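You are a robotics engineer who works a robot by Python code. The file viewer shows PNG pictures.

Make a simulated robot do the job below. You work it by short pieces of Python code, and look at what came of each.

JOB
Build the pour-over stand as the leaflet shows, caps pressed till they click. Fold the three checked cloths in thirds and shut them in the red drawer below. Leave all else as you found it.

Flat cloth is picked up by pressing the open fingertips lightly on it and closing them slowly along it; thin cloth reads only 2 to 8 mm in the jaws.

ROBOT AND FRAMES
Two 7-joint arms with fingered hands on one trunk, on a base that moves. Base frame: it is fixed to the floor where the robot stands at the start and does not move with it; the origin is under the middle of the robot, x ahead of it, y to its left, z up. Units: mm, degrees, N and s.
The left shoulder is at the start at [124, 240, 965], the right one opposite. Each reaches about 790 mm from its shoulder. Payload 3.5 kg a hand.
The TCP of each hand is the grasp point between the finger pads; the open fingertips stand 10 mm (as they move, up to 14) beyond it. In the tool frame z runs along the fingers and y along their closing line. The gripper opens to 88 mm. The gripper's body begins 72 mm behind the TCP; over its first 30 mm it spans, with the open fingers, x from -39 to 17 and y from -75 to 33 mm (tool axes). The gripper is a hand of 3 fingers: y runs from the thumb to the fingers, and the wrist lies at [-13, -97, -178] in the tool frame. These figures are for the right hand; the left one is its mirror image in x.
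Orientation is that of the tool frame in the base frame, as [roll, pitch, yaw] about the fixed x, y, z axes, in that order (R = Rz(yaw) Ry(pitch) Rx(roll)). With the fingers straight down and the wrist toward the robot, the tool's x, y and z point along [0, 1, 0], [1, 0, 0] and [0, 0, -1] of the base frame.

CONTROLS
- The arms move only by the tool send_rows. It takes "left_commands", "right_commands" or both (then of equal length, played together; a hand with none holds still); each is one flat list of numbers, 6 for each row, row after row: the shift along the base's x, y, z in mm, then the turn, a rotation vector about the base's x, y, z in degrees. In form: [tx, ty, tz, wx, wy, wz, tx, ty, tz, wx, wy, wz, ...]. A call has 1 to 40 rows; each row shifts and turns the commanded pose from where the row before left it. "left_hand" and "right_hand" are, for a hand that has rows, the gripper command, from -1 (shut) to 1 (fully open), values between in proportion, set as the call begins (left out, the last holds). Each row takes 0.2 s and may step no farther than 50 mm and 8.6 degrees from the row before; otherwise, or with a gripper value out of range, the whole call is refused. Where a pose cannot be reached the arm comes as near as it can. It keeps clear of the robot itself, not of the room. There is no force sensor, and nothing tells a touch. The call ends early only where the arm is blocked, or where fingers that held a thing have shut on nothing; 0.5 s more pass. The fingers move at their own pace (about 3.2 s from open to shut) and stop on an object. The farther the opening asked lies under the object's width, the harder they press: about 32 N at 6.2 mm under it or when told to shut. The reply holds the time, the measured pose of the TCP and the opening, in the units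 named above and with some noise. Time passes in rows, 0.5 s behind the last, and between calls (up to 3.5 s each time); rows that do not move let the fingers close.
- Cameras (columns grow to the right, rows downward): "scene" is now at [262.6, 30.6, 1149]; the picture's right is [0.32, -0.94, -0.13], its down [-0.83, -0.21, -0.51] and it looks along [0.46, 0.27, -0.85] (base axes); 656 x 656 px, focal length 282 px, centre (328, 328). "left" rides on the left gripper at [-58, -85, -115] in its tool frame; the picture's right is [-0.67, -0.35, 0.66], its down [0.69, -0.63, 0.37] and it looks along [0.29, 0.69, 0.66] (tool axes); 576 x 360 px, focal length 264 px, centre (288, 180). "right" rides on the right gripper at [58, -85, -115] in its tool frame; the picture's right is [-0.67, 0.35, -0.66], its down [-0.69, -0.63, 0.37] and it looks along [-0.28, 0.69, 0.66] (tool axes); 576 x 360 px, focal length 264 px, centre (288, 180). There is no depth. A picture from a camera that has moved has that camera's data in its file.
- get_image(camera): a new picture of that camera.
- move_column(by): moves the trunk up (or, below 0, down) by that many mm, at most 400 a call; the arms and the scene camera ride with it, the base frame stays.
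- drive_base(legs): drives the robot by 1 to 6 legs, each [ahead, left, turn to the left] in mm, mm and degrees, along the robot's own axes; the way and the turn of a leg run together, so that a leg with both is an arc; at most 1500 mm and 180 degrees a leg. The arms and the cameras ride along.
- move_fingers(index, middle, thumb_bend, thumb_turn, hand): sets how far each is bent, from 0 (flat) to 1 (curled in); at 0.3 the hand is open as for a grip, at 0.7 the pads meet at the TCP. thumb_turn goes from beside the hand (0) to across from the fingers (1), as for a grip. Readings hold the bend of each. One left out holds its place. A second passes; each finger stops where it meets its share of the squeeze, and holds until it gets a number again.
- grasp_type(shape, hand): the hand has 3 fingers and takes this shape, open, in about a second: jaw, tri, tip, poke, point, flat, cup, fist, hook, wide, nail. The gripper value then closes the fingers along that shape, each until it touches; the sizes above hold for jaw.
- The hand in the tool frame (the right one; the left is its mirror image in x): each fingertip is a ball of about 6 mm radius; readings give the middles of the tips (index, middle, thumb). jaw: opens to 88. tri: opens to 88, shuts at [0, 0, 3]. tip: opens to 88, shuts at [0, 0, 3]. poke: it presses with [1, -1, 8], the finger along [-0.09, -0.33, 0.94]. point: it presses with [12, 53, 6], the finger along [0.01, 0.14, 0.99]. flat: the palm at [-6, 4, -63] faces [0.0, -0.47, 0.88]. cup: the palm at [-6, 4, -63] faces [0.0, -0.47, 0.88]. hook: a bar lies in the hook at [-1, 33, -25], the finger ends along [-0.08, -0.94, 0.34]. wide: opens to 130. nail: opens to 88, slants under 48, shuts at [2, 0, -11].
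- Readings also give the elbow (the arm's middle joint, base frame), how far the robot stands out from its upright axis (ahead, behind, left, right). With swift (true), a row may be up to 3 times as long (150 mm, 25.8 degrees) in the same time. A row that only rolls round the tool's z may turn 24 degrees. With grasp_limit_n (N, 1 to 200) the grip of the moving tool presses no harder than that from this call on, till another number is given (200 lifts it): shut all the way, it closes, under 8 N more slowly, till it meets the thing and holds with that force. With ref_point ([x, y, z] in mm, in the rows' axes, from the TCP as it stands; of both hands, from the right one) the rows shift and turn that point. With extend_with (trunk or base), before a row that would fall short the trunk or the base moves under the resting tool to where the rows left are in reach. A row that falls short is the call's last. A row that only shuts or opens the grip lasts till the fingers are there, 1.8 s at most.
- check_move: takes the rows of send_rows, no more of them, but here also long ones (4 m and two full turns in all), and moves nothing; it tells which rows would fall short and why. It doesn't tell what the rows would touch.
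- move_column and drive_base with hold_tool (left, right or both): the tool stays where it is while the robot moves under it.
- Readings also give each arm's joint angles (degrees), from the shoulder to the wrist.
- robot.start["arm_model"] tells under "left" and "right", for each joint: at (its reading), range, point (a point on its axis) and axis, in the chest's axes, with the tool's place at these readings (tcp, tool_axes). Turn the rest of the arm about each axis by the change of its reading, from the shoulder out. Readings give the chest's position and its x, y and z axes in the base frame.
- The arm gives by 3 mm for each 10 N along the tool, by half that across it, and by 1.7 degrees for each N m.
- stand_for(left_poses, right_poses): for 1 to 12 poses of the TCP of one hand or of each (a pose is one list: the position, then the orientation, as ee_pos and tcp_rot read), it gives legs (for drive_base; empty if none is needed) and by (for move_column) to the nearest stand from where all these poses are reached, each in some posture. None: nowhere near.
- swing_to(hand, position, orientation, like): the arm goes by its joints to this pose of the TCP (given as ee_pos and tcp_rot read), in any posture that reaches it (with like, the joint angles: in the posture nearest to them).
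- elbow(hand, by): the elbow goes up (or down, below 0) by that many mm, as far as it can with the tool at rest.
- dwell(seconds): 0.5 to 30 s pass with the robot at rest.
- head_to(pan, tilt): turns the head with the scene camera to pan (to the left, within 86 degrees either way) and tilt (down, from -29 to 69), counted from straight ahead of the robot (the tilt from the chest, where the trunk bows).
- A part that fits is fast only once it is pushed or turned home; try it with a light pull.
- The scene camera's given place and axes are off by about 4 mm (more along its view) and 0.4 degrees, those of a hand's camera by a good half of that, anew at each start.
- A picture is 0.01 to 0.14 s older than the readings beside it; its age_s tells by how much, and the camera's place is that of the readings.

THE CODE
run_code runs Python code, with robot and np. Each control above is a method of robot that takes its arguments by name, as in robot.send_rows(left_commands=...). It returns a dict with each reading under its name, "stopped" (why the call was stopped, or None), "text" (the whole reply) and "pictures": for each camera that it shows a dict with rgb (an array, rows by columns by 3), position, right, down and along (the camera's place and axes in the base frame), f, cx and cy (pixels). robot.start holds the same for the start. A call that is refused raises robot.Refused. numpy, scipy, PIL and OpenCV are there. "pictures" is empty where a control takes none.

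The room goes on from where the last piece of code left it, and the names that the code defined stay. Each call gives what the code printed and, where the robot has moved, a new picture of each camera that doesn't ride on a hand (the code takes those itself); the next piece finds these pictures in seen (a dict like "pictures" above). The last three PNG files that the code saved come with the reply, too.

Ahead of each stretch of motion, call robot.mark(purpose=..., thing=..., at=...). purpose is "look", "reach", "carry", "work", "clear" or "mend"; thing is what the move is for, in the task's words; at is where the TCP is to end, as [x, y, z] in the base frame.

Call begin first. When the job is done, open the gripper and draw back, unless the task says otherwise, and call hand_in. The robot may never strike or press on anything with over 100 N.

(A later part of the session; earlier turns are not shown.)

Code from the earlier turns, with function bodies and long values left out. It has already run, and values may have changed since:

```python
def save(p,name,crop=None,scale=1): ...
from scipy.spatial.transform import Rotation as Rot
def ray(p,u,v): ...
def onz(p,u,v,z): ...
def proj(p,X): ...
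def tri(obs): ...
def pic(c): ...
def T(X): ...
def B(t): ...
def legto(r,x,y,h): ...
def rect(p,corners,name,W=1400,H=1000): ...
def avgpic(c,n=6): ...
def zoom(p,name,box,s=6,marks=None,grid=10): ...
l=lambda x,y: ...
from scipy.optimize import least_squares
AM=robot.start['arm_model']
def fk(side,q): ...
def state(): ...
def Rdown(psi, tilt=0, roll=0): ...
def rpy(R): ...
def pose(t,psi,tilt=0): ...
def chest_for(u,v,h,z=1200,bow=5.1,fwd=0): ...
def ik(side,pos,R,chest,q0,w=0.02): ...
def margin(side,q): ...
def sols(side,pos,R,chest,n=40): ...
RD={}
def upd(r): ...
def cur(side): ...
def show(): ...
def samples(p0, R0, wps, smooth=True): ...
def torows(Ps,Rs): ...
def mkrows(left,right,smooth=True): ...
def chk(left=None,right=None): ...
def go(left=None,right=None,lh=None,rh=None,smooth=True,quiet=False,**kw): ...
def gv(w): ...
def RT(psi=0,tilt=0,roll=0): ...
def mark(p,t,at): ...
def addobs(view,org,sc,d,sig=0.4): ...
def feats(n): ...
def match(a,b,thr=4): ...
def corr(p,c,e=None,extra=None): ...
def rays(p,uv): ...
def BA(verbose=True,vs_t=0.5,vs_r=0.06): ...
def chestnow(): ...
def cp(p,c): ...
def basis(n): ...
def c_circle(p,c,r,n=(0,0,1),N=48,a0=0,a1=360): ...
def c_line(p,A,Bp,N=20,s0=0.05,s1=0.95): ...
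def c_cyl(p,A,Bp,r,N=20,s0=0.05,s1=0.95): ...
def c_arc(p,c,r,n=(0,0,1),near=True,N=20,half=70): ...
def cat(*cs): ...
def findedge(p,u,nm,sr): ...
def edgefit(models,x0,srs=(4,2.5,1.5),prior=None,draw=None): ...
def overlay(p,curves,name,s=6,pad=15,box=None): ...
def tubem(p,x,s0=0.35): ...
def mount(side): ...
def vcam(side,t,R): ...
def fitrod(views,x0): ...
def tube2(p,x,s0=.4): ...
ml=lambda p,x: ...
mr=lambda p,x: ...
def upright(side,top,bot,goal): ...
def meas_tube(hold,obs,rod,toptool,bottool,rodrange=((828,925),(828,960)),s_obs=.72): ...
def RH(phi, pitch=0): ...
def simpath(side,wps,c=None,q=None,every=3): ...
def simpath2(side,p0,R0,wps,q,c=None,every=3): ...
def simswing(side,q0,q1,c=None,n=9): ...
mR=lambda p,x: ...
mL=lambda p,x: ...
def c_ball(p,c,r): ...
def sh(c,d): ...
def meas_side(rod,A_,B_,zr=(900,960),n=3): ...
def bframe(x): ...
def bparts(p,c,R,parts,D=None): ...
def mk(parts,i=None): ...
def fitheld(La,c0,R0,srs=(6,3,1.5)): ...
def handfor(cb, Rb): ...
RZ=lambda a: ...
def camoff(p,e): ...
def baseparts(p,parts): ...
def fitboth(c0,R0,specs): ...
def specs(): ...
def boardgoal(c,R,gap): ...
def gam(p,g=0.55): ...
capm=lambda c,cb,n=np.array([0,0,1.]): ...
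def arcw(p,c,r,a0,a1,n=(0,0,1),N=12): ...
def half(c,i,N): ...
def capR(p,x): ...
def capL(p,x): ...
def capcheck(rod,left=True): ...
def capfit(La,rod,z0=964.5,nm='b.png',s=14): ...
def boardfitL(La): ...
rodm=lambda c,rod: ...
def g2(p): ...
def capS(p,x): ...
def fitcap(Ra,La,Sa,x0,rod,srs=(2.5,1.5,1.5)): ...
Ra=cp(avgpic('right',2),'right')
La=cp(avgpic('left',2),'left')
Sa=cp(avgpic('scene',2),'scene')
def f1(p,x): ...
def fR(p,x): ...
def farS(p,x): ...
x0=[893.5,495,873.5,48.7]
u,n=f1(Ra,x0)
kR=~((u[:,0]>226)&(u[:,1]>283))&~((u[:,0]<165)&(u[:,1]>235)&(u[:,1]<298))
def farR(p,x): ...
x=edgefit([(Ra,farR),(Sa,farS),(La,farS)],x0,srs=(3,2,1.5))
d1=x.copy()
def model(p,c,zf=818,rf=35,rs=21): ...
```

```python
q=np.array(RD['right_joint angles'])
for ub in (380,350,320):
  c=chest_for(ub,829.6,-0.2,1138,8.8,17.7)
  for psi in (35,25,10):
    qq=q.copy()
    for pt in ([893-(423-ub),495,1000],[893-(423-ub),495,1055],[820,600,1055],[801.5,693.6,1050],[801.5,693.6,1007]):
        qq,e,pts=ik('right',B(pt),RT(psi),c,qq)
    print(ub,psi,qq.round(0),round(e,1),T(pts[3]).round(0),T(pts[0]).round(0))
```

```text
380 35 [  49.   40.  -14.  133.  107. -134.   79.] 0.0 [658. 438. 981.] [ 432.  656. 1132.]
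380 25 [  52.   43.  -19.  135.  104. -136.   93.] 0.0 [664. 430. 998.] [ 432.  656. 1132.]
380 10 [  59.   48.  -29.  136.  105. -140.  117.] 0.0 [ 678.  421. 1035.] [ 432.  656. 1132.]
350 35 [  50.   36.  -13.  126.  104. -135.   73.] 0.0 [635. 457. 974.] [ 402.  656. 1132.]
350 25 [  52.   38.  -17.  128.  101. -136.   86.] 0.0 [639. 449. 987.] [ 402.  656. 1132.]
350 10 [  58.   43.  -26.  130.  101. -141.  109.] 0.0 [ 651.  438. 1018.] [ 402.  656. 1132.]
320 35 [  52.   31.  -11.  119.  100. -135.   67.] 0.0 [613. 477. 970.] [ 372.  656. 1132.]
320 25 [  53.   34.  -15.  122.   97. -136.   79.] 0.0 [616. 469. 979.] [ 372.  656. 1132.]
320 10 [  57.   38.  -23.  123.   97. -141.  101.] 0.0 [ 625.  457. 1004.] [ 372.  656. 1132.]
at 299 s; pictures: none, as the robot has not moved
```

```python
R=RT(25);g=B([893.2,495,859.5])+R[:,0]*1.5
mark('reach','near dripper',g)
go(right=[(g+[0,0,45],R,30),(g,R,18)],quiet=True)
go(right=[('wait',7)],rh=-1,grasp_limit_n=12,smooth=False)
print(RD['right_fingertips'],RD['right_bend'])
Rb=cp(avgpic('right',3),'right') if False else None
```

```text
left T [ 900.73 1040.32 1035.  ] rpy [179.7   0.3   7.8] grip 81.2 q [  69.   68.  -38.   97.  149. -102.  -19.] elbow [ 696. 1294. 1128.]
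right T [892.51 497.15 861.1 ] rpy [180.   -0.2 128. ] grip 92.0 q [  24.   16.   26.  115.   80. -129.   18.] elbow [590. 505. 863.]
t 305.0 base [423.45 829.61] 12.9 chest [241.1, 908.6, 1138.1]
[[5.1, 52.6, -0.5], [-9.7, 42.2, 3.6], [1.1, -57.9, -3.2]] [0.3, 0.38, 0.03, 0.96]
at 305 s; pictures: scene
```

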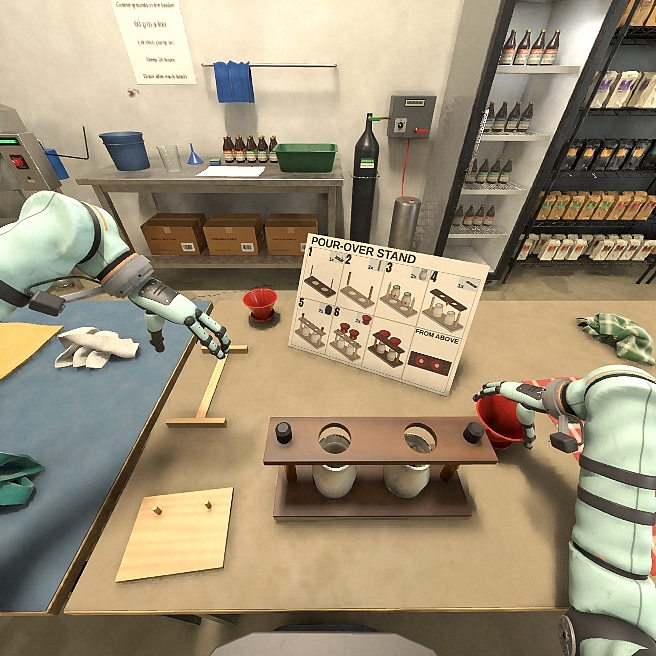

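```python
Rb=cp(avgpic('right',3),'right');Sb=cp(avgpic('scene',3),'scene');Lb=cp(avgpic('left',3),'left')
overlay(Rb,model(Rb,d1),'o1.png',2,box=(0,0,576,360))
overlay(Sb,model(Sb,d1),'o2.png',10,25)
overlay(Lb,model(Lb,d1),'o3.png',12,25)
print(RD['right_fingertips'],RD['right_bend'])
```

```text
[[5.1, 52.6, -0.5], [-9.7, 42.2, 3.6], [1.1, -57.9, -3.2]] [0.3, 0.38, 0.03, 0.96]
at 311 s; pictures: o1.png, o2.png, o3.png
```

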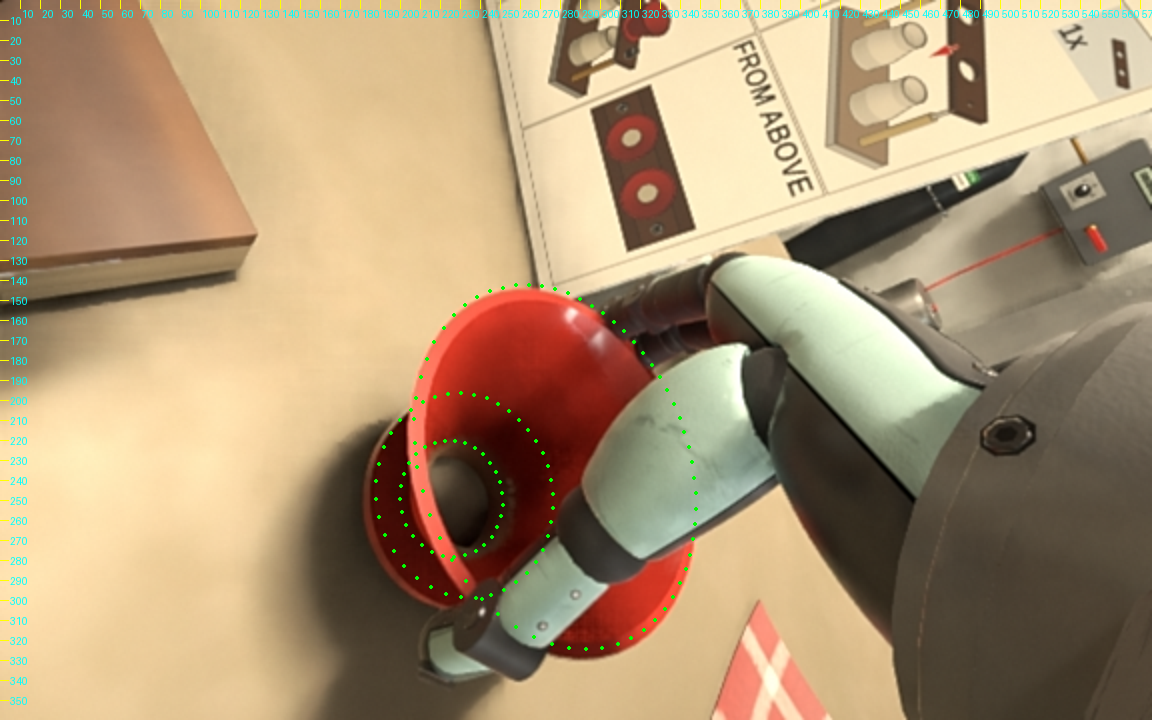

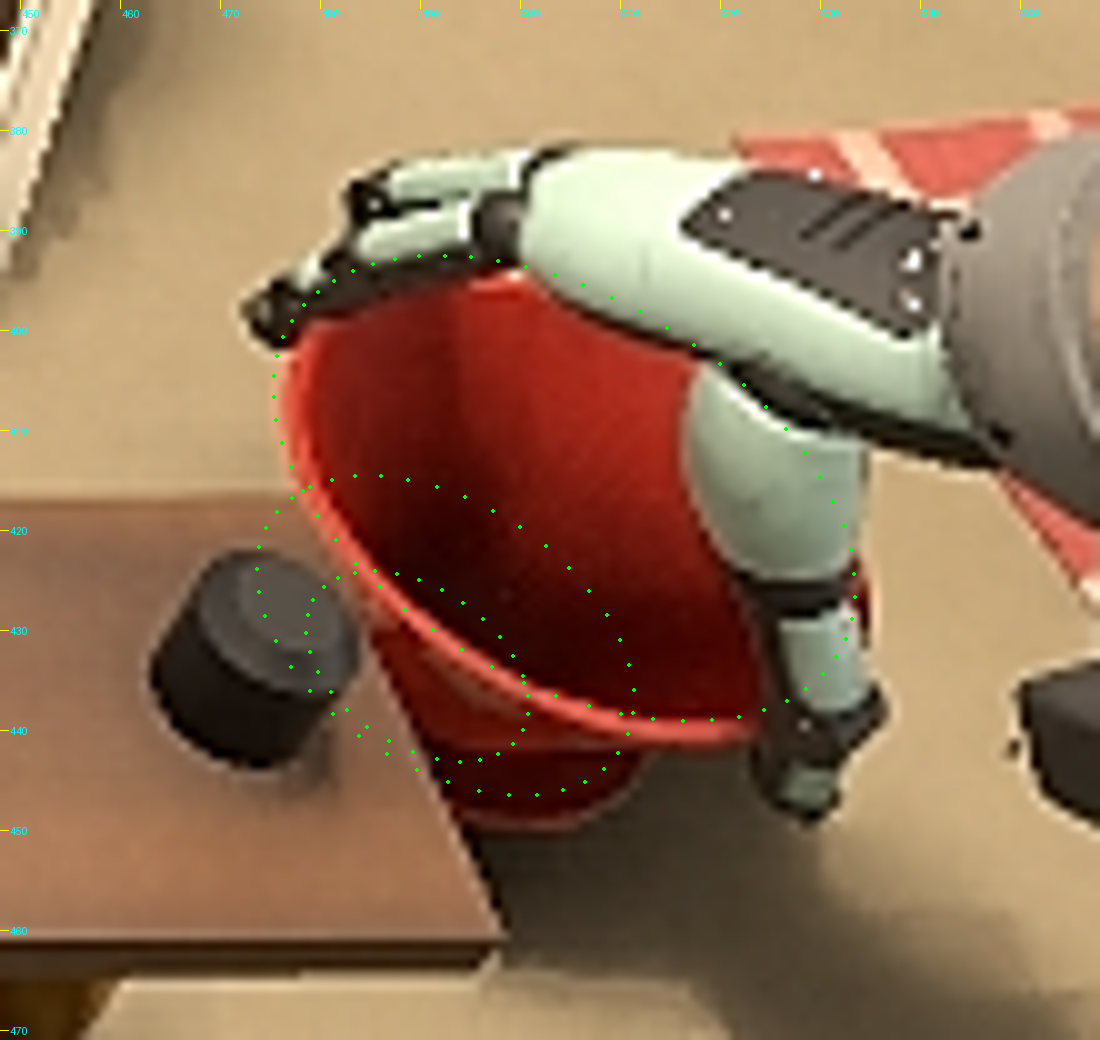

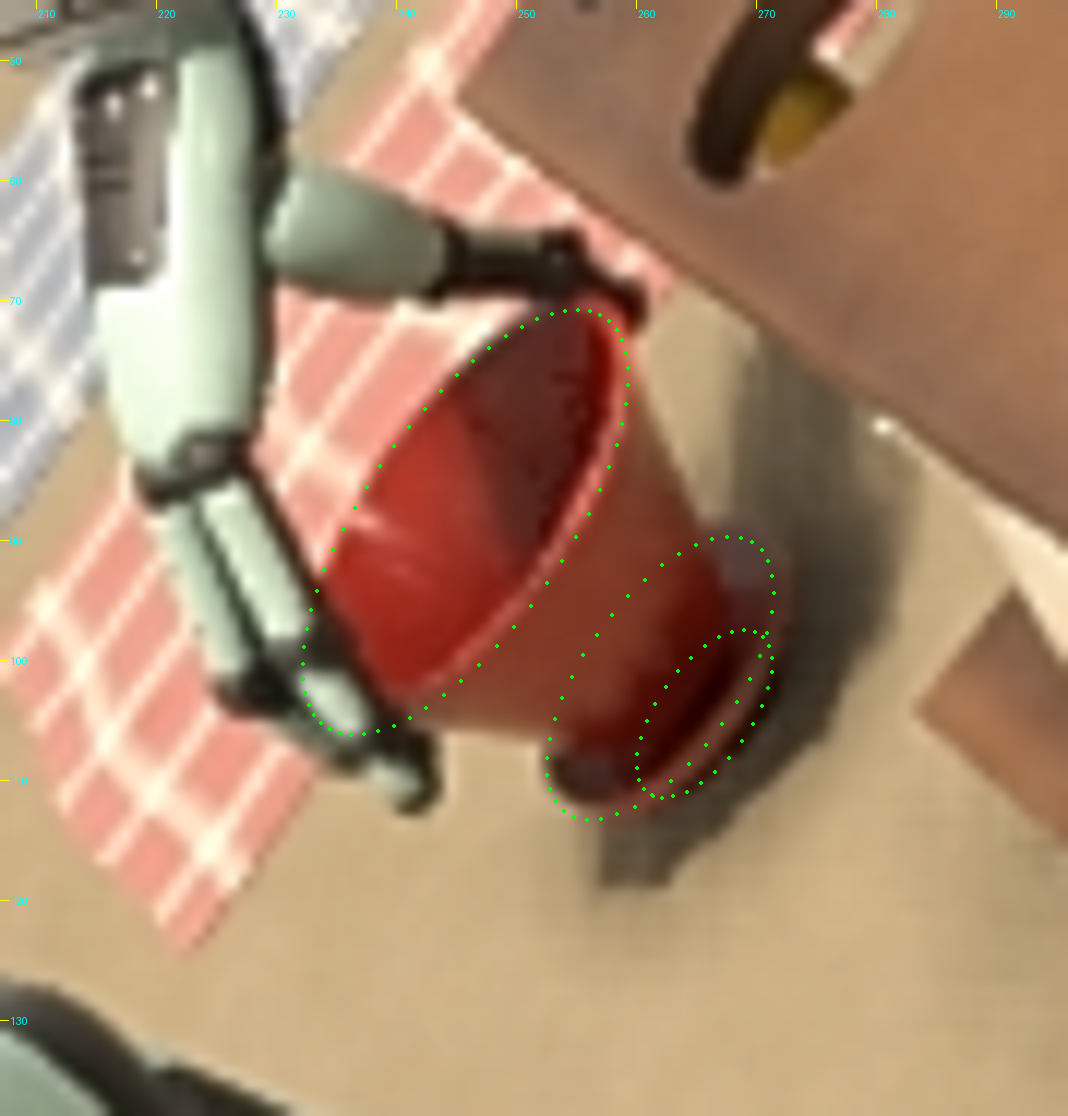

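```python
p0,R0=cur('right')
mark('carry','near dripper',B([801.5,693.6,1007]))
go(right=[(p0+[0,0,25],R,10),(p0+[0,0,195],R,28)])
print(RD['right_fingertips'],RD['right_bend'])
if RD['right_grip_width']>75:
    r=upd(robot.drive_base(legs=[[-48,0,0]]));print(r['stopped']);show()
    Rb=cp(avgpic('right',3),'right');Sb=cp(avgpic('scene',3),'scene');Lb=cp(avgpic('left',3),'left')
    zoom(Rb,'o1.png',(0,0,576,360),2,grid=50);zoom(Lb,'o2.png',(0,0,576,360),2,grid=50)
```

```text
left T [ 901.08 1039.62 1035.1 ] rpy [179.8   0.3   7.8] grip 81.2 q [  69.   68.  -38.   97.  149. -102.  -19.] elbow [ 696. 1294. 1128.]
right T [ 892.51  496.74 1054.6 ] rpy [-179.9   -0.2  128.4] grip 91.5 q [  40.   53.   15.  115.  120. -137.   58.] elbow [ 648.  367. 1008.]
t 314.3 base [423.45 829.61] 12.9 chest [242.0, 908.0, 1138.3]
[[5.7, 50.8, 1.4], [-9.7, 41.2, 4.1], [0.8, -58.7, -2.5]] [0.3, 0.38, 0.0, 0.96]
None
left T [ 852.03 1039.74 1035.6 ] rpy [179.8   0.2   7.8] grip 81.2 q [  69.   68.  -38.   96.  149. -102.  -19.] elbow [ 649. 1294. 1128.]
right T [ 843.61  496.62 1055.3 ] rpy [180.   -0.2 128.5] grip 91.5 q [  40.   53.   15.  115.  120. -137.   58.] elbow [ 601.  367. 1008.]
t 316.1 base [375.19 830.89] 13.1 chest [193.5, 896.8, 1138.3]
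at 321 s; pictures: scene, o1.png, o2.png
```

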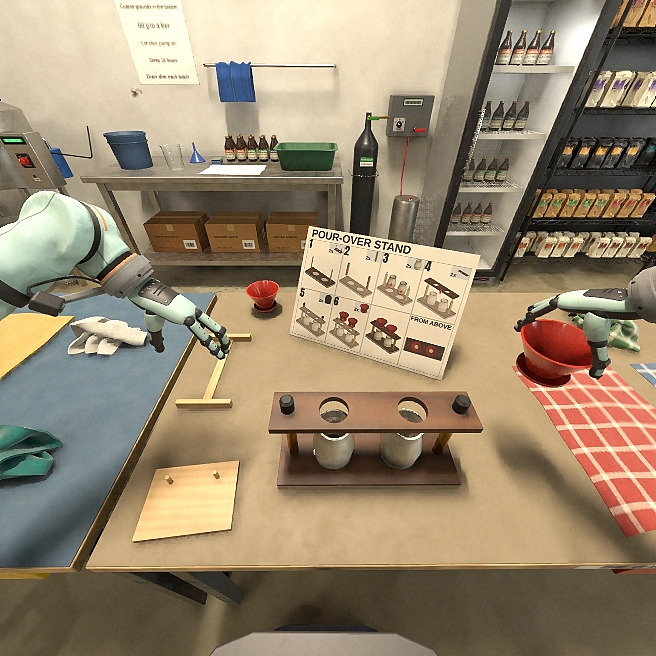

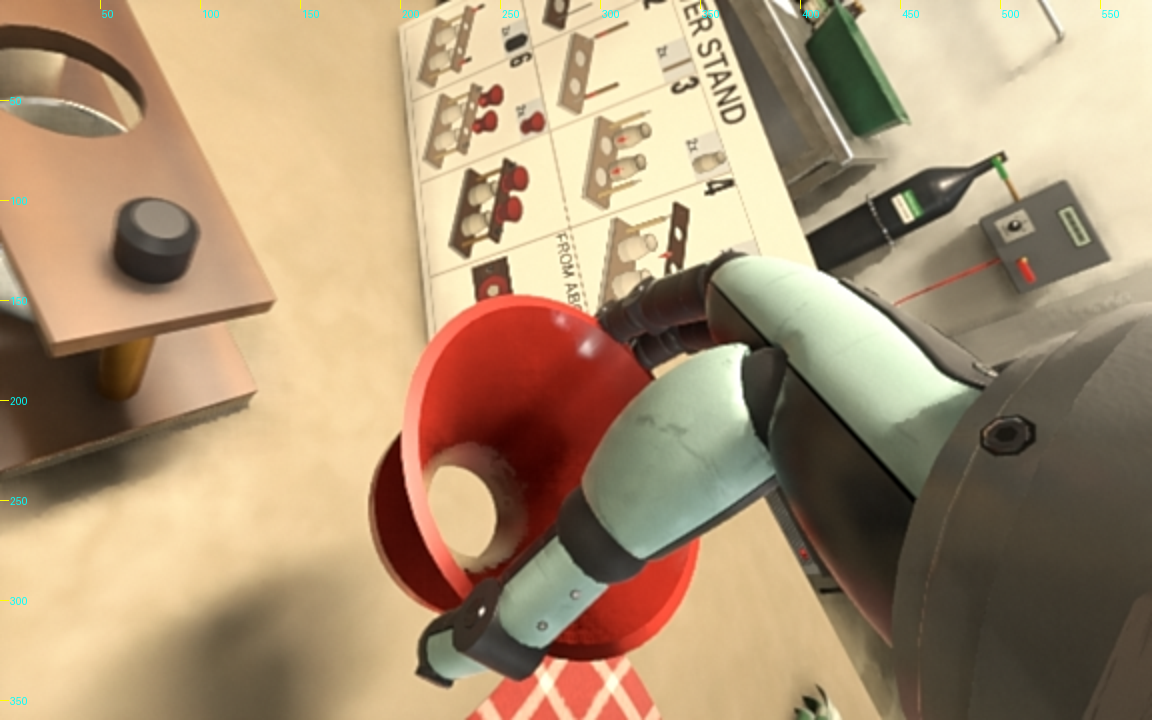

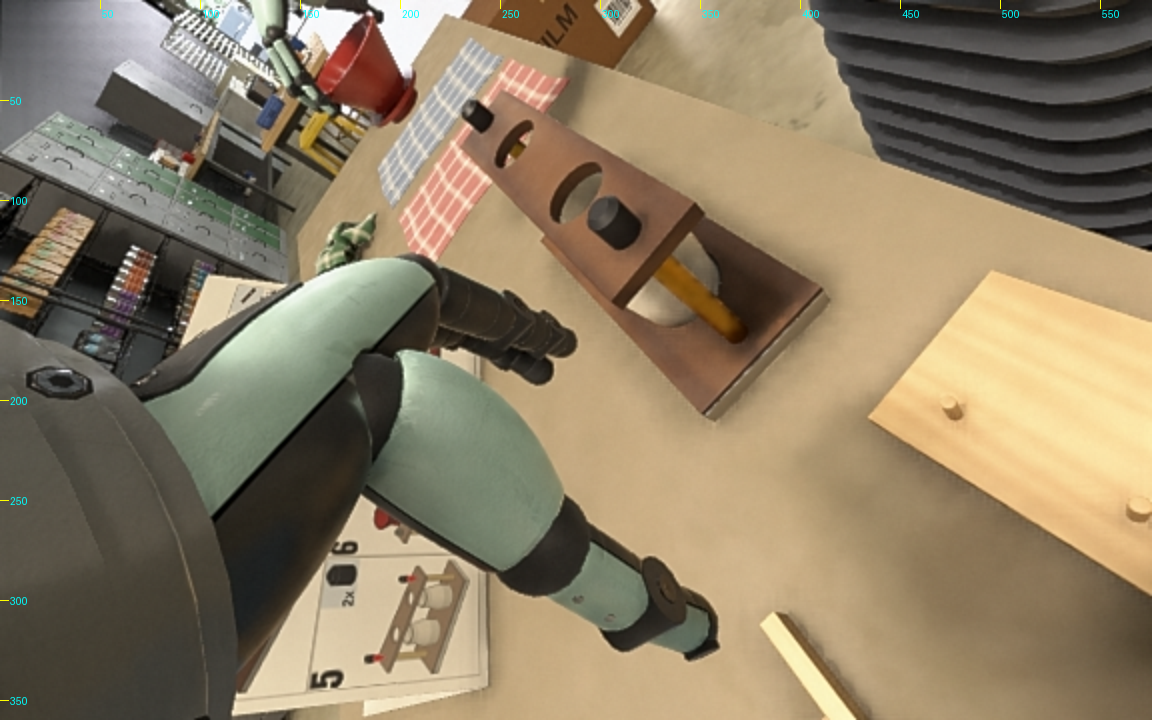

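```python
def axis(x): 
    n=np.array([x[3],x[4],100.]);n/=np.linalg.norm(n);return B(n)-B([0,0,0])
def dmodel(p,x,hf=59,rf=35.5,hs=70.5,rs=21):
    c=B(x[:3]);n=axis(x)
    return [c_circle(p,c,49.9,n,N=60),c_circle(p,c-n*hf,rf,n,N=40),c_circle(p,c-n*hs,rs,n,N=24)]
x=[840,492,1067,0,0]
overlay(Rb,dmodel(Rb,x),'o1.png',5,15)
overlay(Sb,dmodel(Sb,x),'o2.png',10,15)
overlay(Lb,dmodel(Lb,x),'o3.png',14,15)
def holes(p,x): return cat(c_circle(p,B([x[0],x[1],x[4]]),x[5],N=40),c_circle(p,B([x[2],x[3],x[4]]),x[5],N=40))
hx=edgefit([(Sb,holes),(Lb,holes),(Rb,holes)],[801.5,693.6,801,817.4,961,23.2],srs=(2.5,1.5));print(hx,edgefit.sd,edgefit.med)
```

```text
[800.83 693.48 799.18 817.78 961.06  23.29] [0.12 0.11 0.17 0.25 0.09 0.06] 0.33935165820130386
at 321 s; pictures: o1.png, o2.png, o3.png
```

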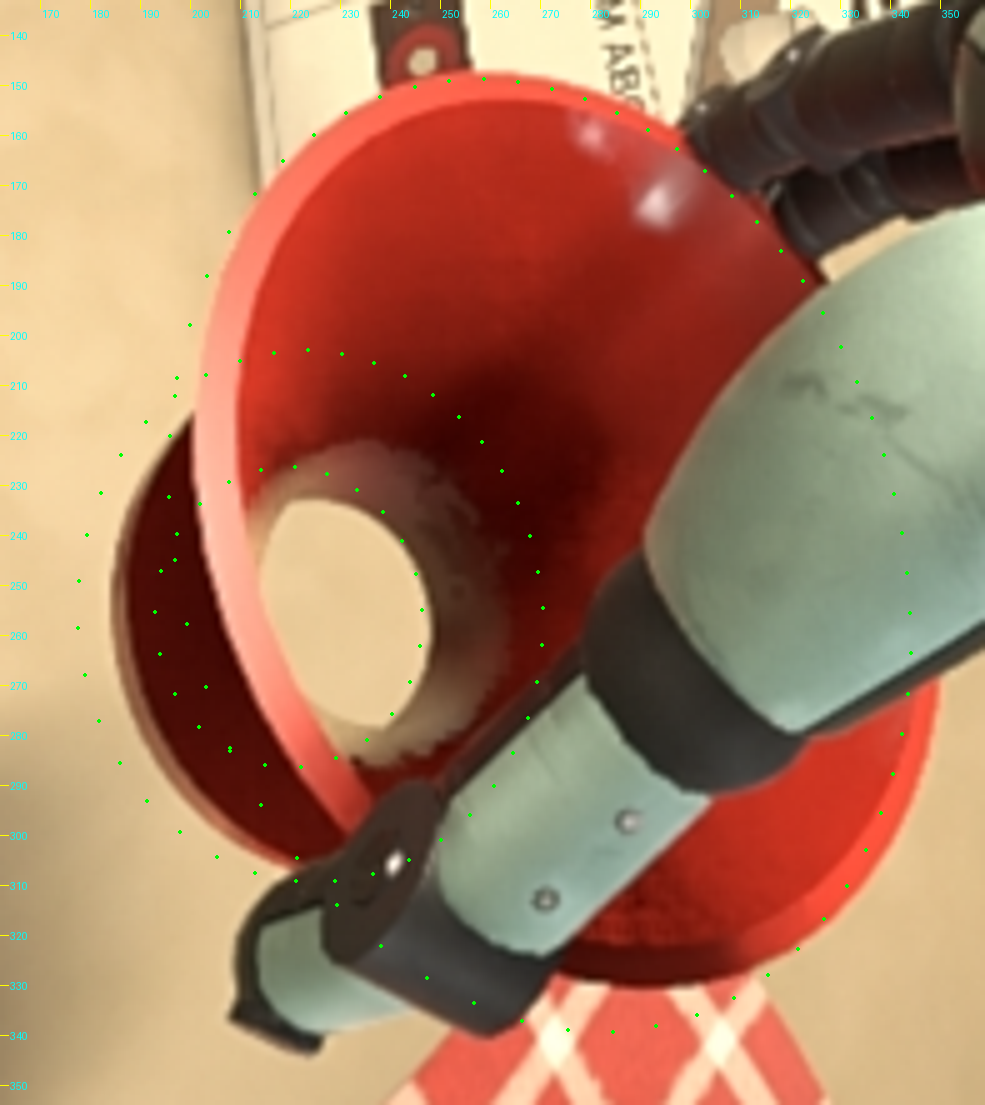

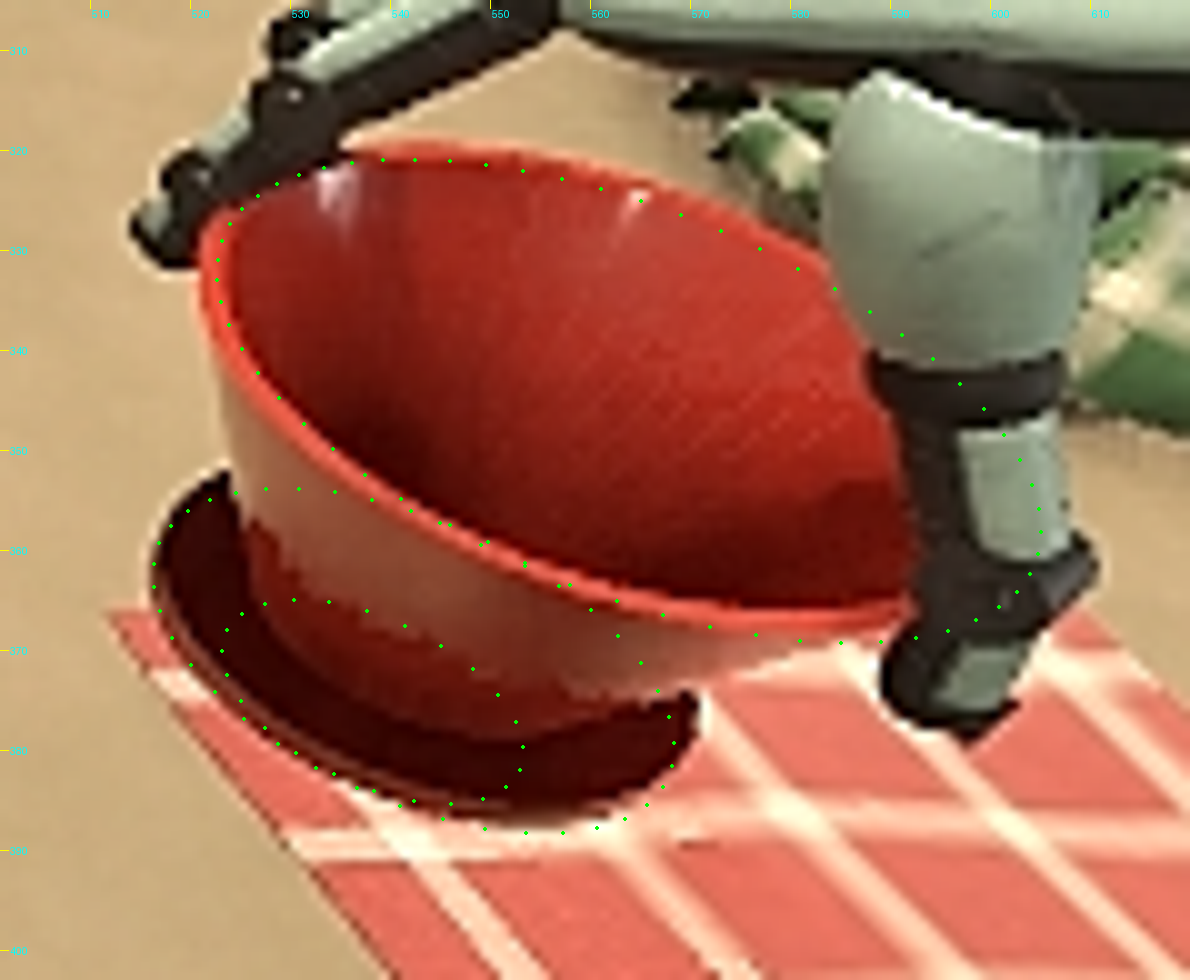

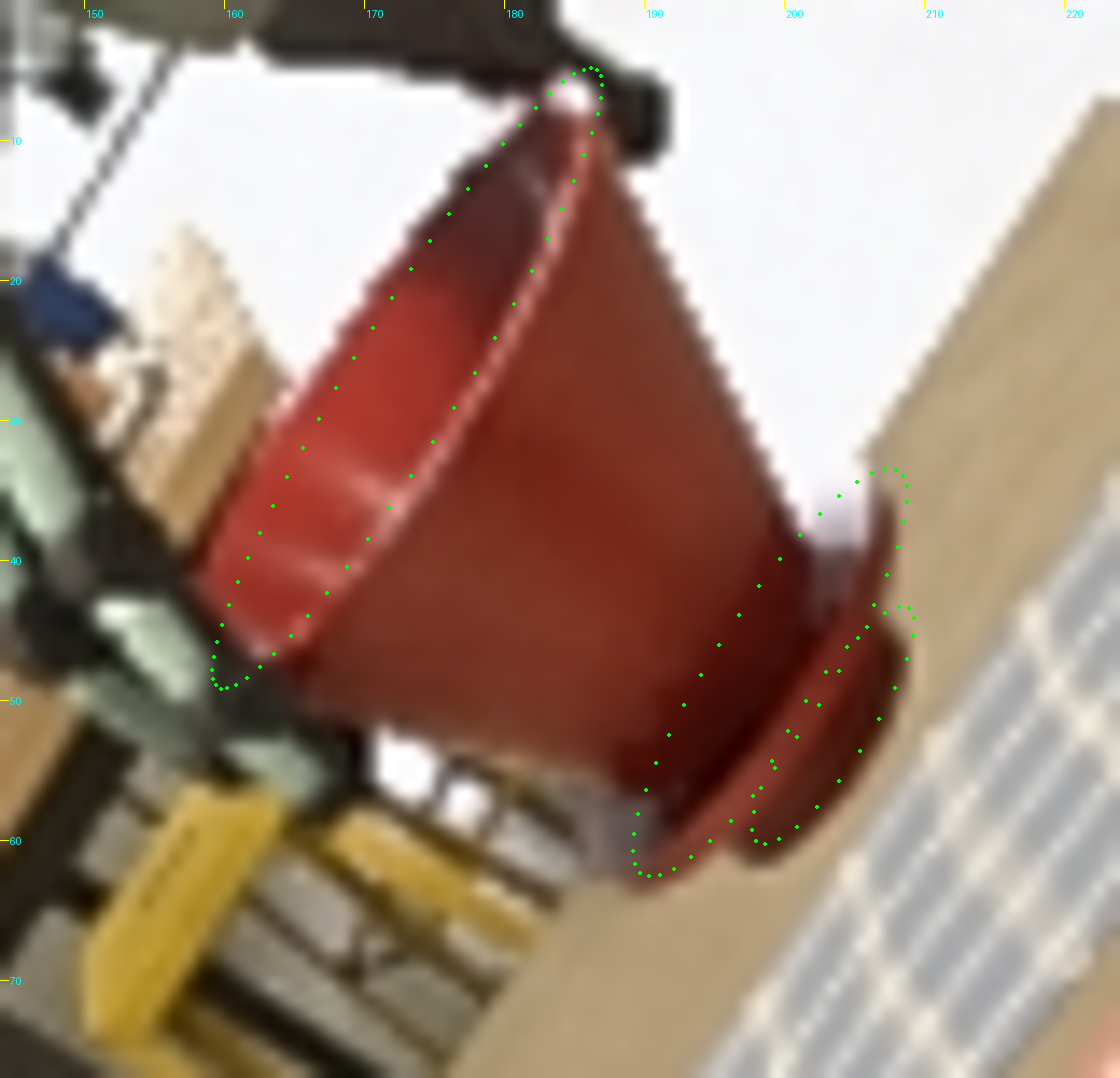

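```python
def cdist(p,c,r,n,pts):
    u,_=c_circle(p,c,r,n,N=720);pts=np.array(pts,float)
    d=np.linalg.norm(u[None]-pts[:,None],axis=2);i=d.argmin(1)
    t=u[(i+1)%720]-u[i-1];t/=np.linalg.norm(t,axis=1)[:,None];w=pts-u[i]
    return w[:,0]*t[:,1]-w[:,1]*t[:,0]
obs={'rim':[(Rb,[(260,147),(290,155.5),(318,177.5),(350,272),(340,305),(320,324),(290,330.5),(211,178),(230,153.5),(200.5,222)]),(Sb,[(545,319.7),(565,323),(580,329.5),(520.7,330),(530,347.5),(550,361),(575,367.8)]),(Lb,[(176.5,13.5),(164.3,28.7),(158.3,40),(181,23),(172,38)])],
     'fl':[(Rb,[(184,255),(188,232),(192,286),(205,301)]),(Sb,[(516,362),(530,380),(553,387.7),(569.5,380.5)]),(Lb,[(190,63.7),(207.8,37)])],
     'sp':[(Lb,[(208.3,48),(204.5,56.5),(198.5,61.8)])]}
def res(x):
    c=B(x[:3]);n=axis(x);r=[]
    for p,q in obs['rim']: r.append(cdist(p,c,49.9,n,q))
    for p,q in obs['fl']: r.append(cdist(p,c-n*x[5],x[6],n,q))
    for p,q in obs['sp']: r.append(cdist(p,c-n*70.5,x[7],n,q))
    return np.concatenate(r)
s=least_squares(res,[843,492,1068,0,0,60,35,21],loss='soft_l1',diff_step=1e-4);x=s.x;print(x,res(x).round(1))
dA=x.copy()
for p,nm,sc in((Rb,'o1.png',5),(Sb,'o2.png',10),(Lb,'o3.png',14)): overlay(p,dmodel(p,x,x[5],x[6],70.5,x[7]),nm,sc,15)
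pt,Rt=cur('right');print('rim in tool',Rt.T@(B(x[:3])-pt),'axis in tool',Rt.T@axis(x))
```

```text
[ 843.26  493.44 1068.43   -0.31    7.13   60.57   35.96   26.27] [-0.4  0.1  0.2 -0.1 -1.  -0.2  0.7  1.  -1.8 -0.1  0.9  0.8  1.3  0.3  0.5 -0.8 -1.3  1.5 -0.  -0.7  0.3  0.4  0.8 -0.   0.  -0.2 -0.1 -0.4 -0.9 -0.3  0.3
  0.3  0.1 -0.5  0.2]
rim in tool [ -2.68  -1.69 -13.14] axis in tool [ 0.07  0.03 -1.  ]
at 321 s; pictures: o1.png, o2.png, o3.png
```

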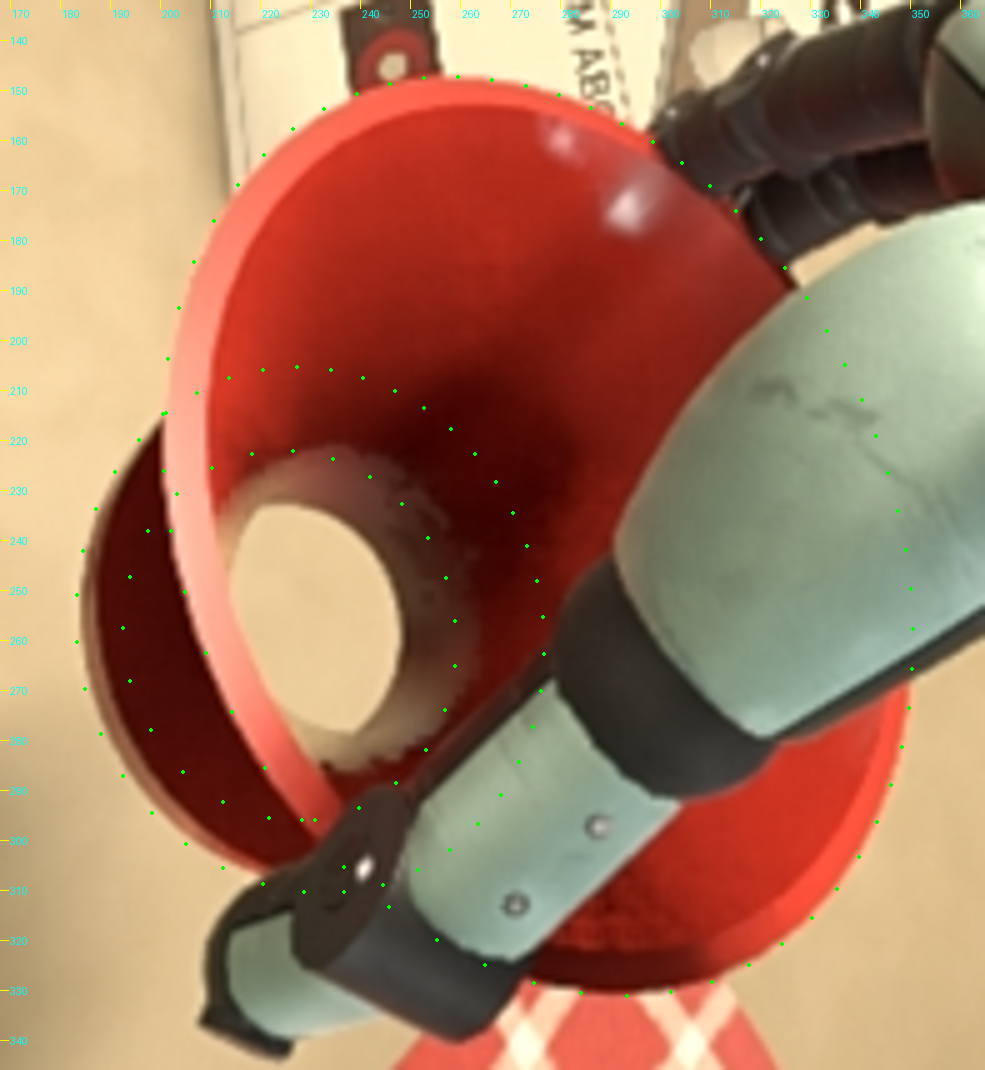

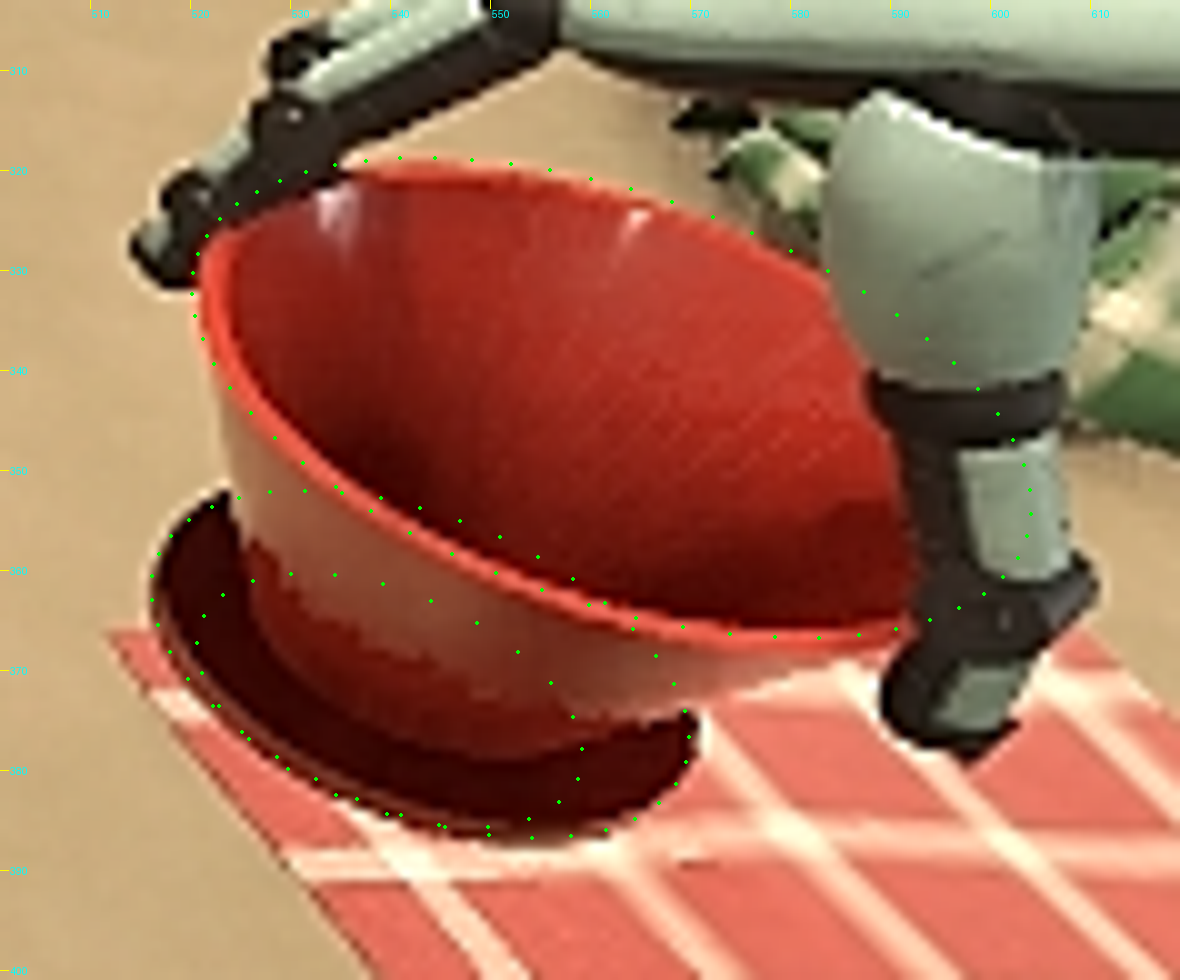

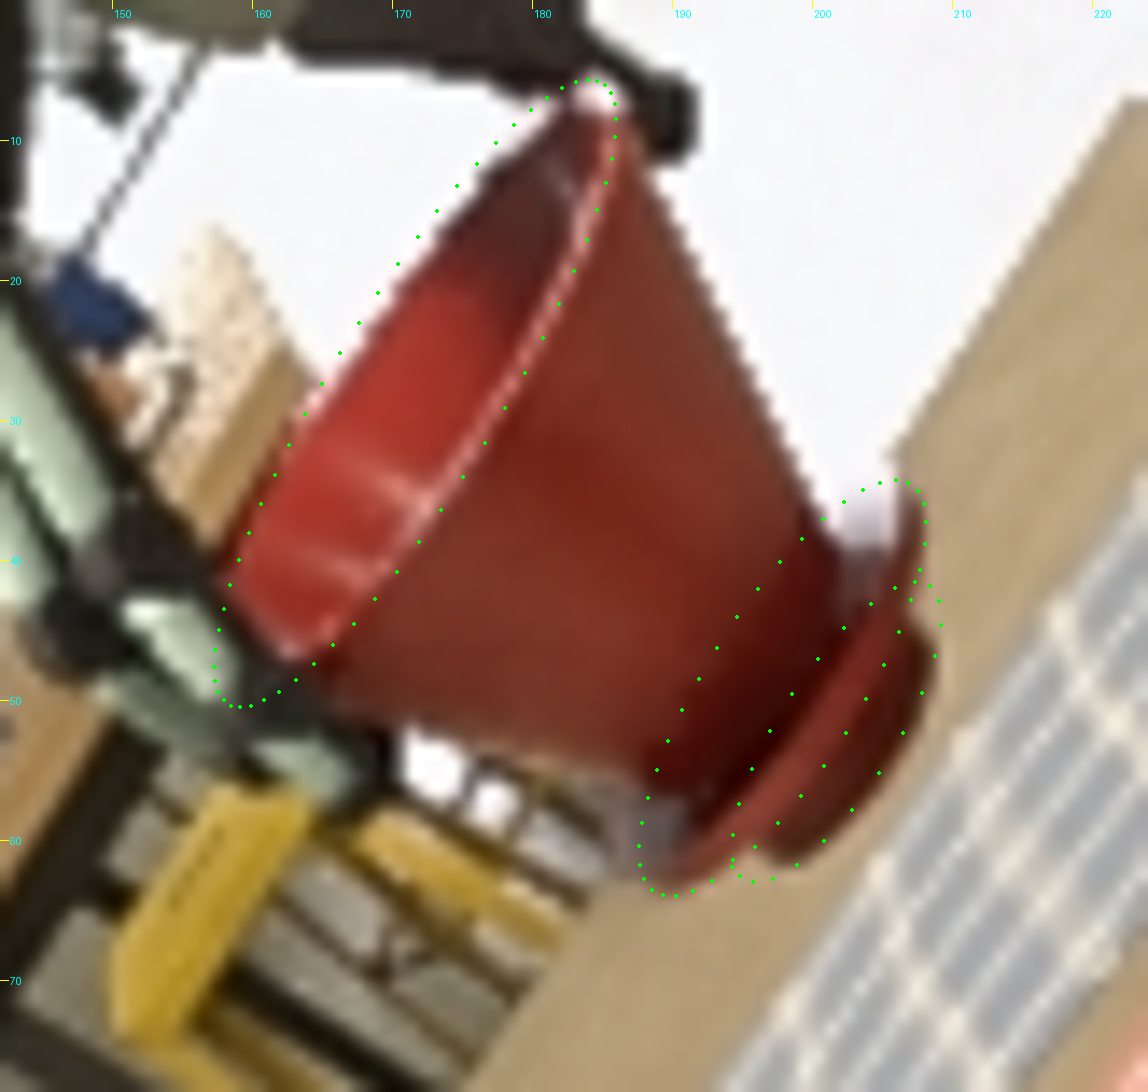

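```python
pt,Rt=cur('right');rimT=Rt.T@(B(dA[:3])-pt);axT=Rt.T@axis(dA)
def level(R0,axT):
    a=R0@axT;w=np.cross(a,[0,0,1]);return Rot.from_rotvec(w/np.linalg.norm(w)*np.arcsin(np.linalg.norm(w))).as_matrix()@R0
R1=level(RT(27),axT)
hR=np.array([800.9,693.5]);
def tcpfor(h,zrim,R,rimT): return B([h[0],h[1],zrim])-R@rimT
w=[(tcpfor([815,640],1076,R1,rimT),R1,28),(tcpfor(hR,1066,R1,rimT),R1,22),(tcpfor(hR,1044,R1,rimT),R1,12)]
chk(right=w)
go(right=w)
Rb=cp(avgpic('right',4),'right');Sb=cp(avgpic('scene',4),'scene');Lb=cp(avgpic('left',4),'left')
pt,Rt=cur('right');a=T(Rt@axT)-T([0,0,0]);x=np.r_[T(pt+Rt@rimT),a[:2]/a[2]*100];print(x)
for p,nm,sc in((Rb,'o1.png',5),(Sb,'o2.png',10),(Lb,'o3.png',14)): overlay(p,dmodel(p,x,60.6,36,70.5,21)+[c_circle(p,B([*hR,961]),23.3,N=24)],nm,sc,15)
```

```text
11 every row is in reach
right fingertips at the last pose, as now bent (base frame): [[658.0, 898.0, 1031.0], [660.0, 881.0, 1027.0], [577.0, 824.0, 1032.0]]
left T [ 853.6 1040.3 1035. ] rpy [179.7   0.3   7.8] grip 81.2 q [  69.   68.  -38.   97.  149. -102.  -19.] elbow [ 648. 1295. 1128.]
right T [ 801.69  697.65 1030.8 ] rpy [178.6  -3.7 130. ] grip 92.2 q [  54.   45.  -16.  134.  108. -130.   90.] elbow [ 664.  422. 1016.]
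t 326.4 base [375.5  830.92] 13.1 chest [195.5, 897.9, 1138.9]
[ 801.49  693.61 1043.7     0.09    0.55]
at 332 s; pictures: scene, o1.png, o2.png, o3.png
```

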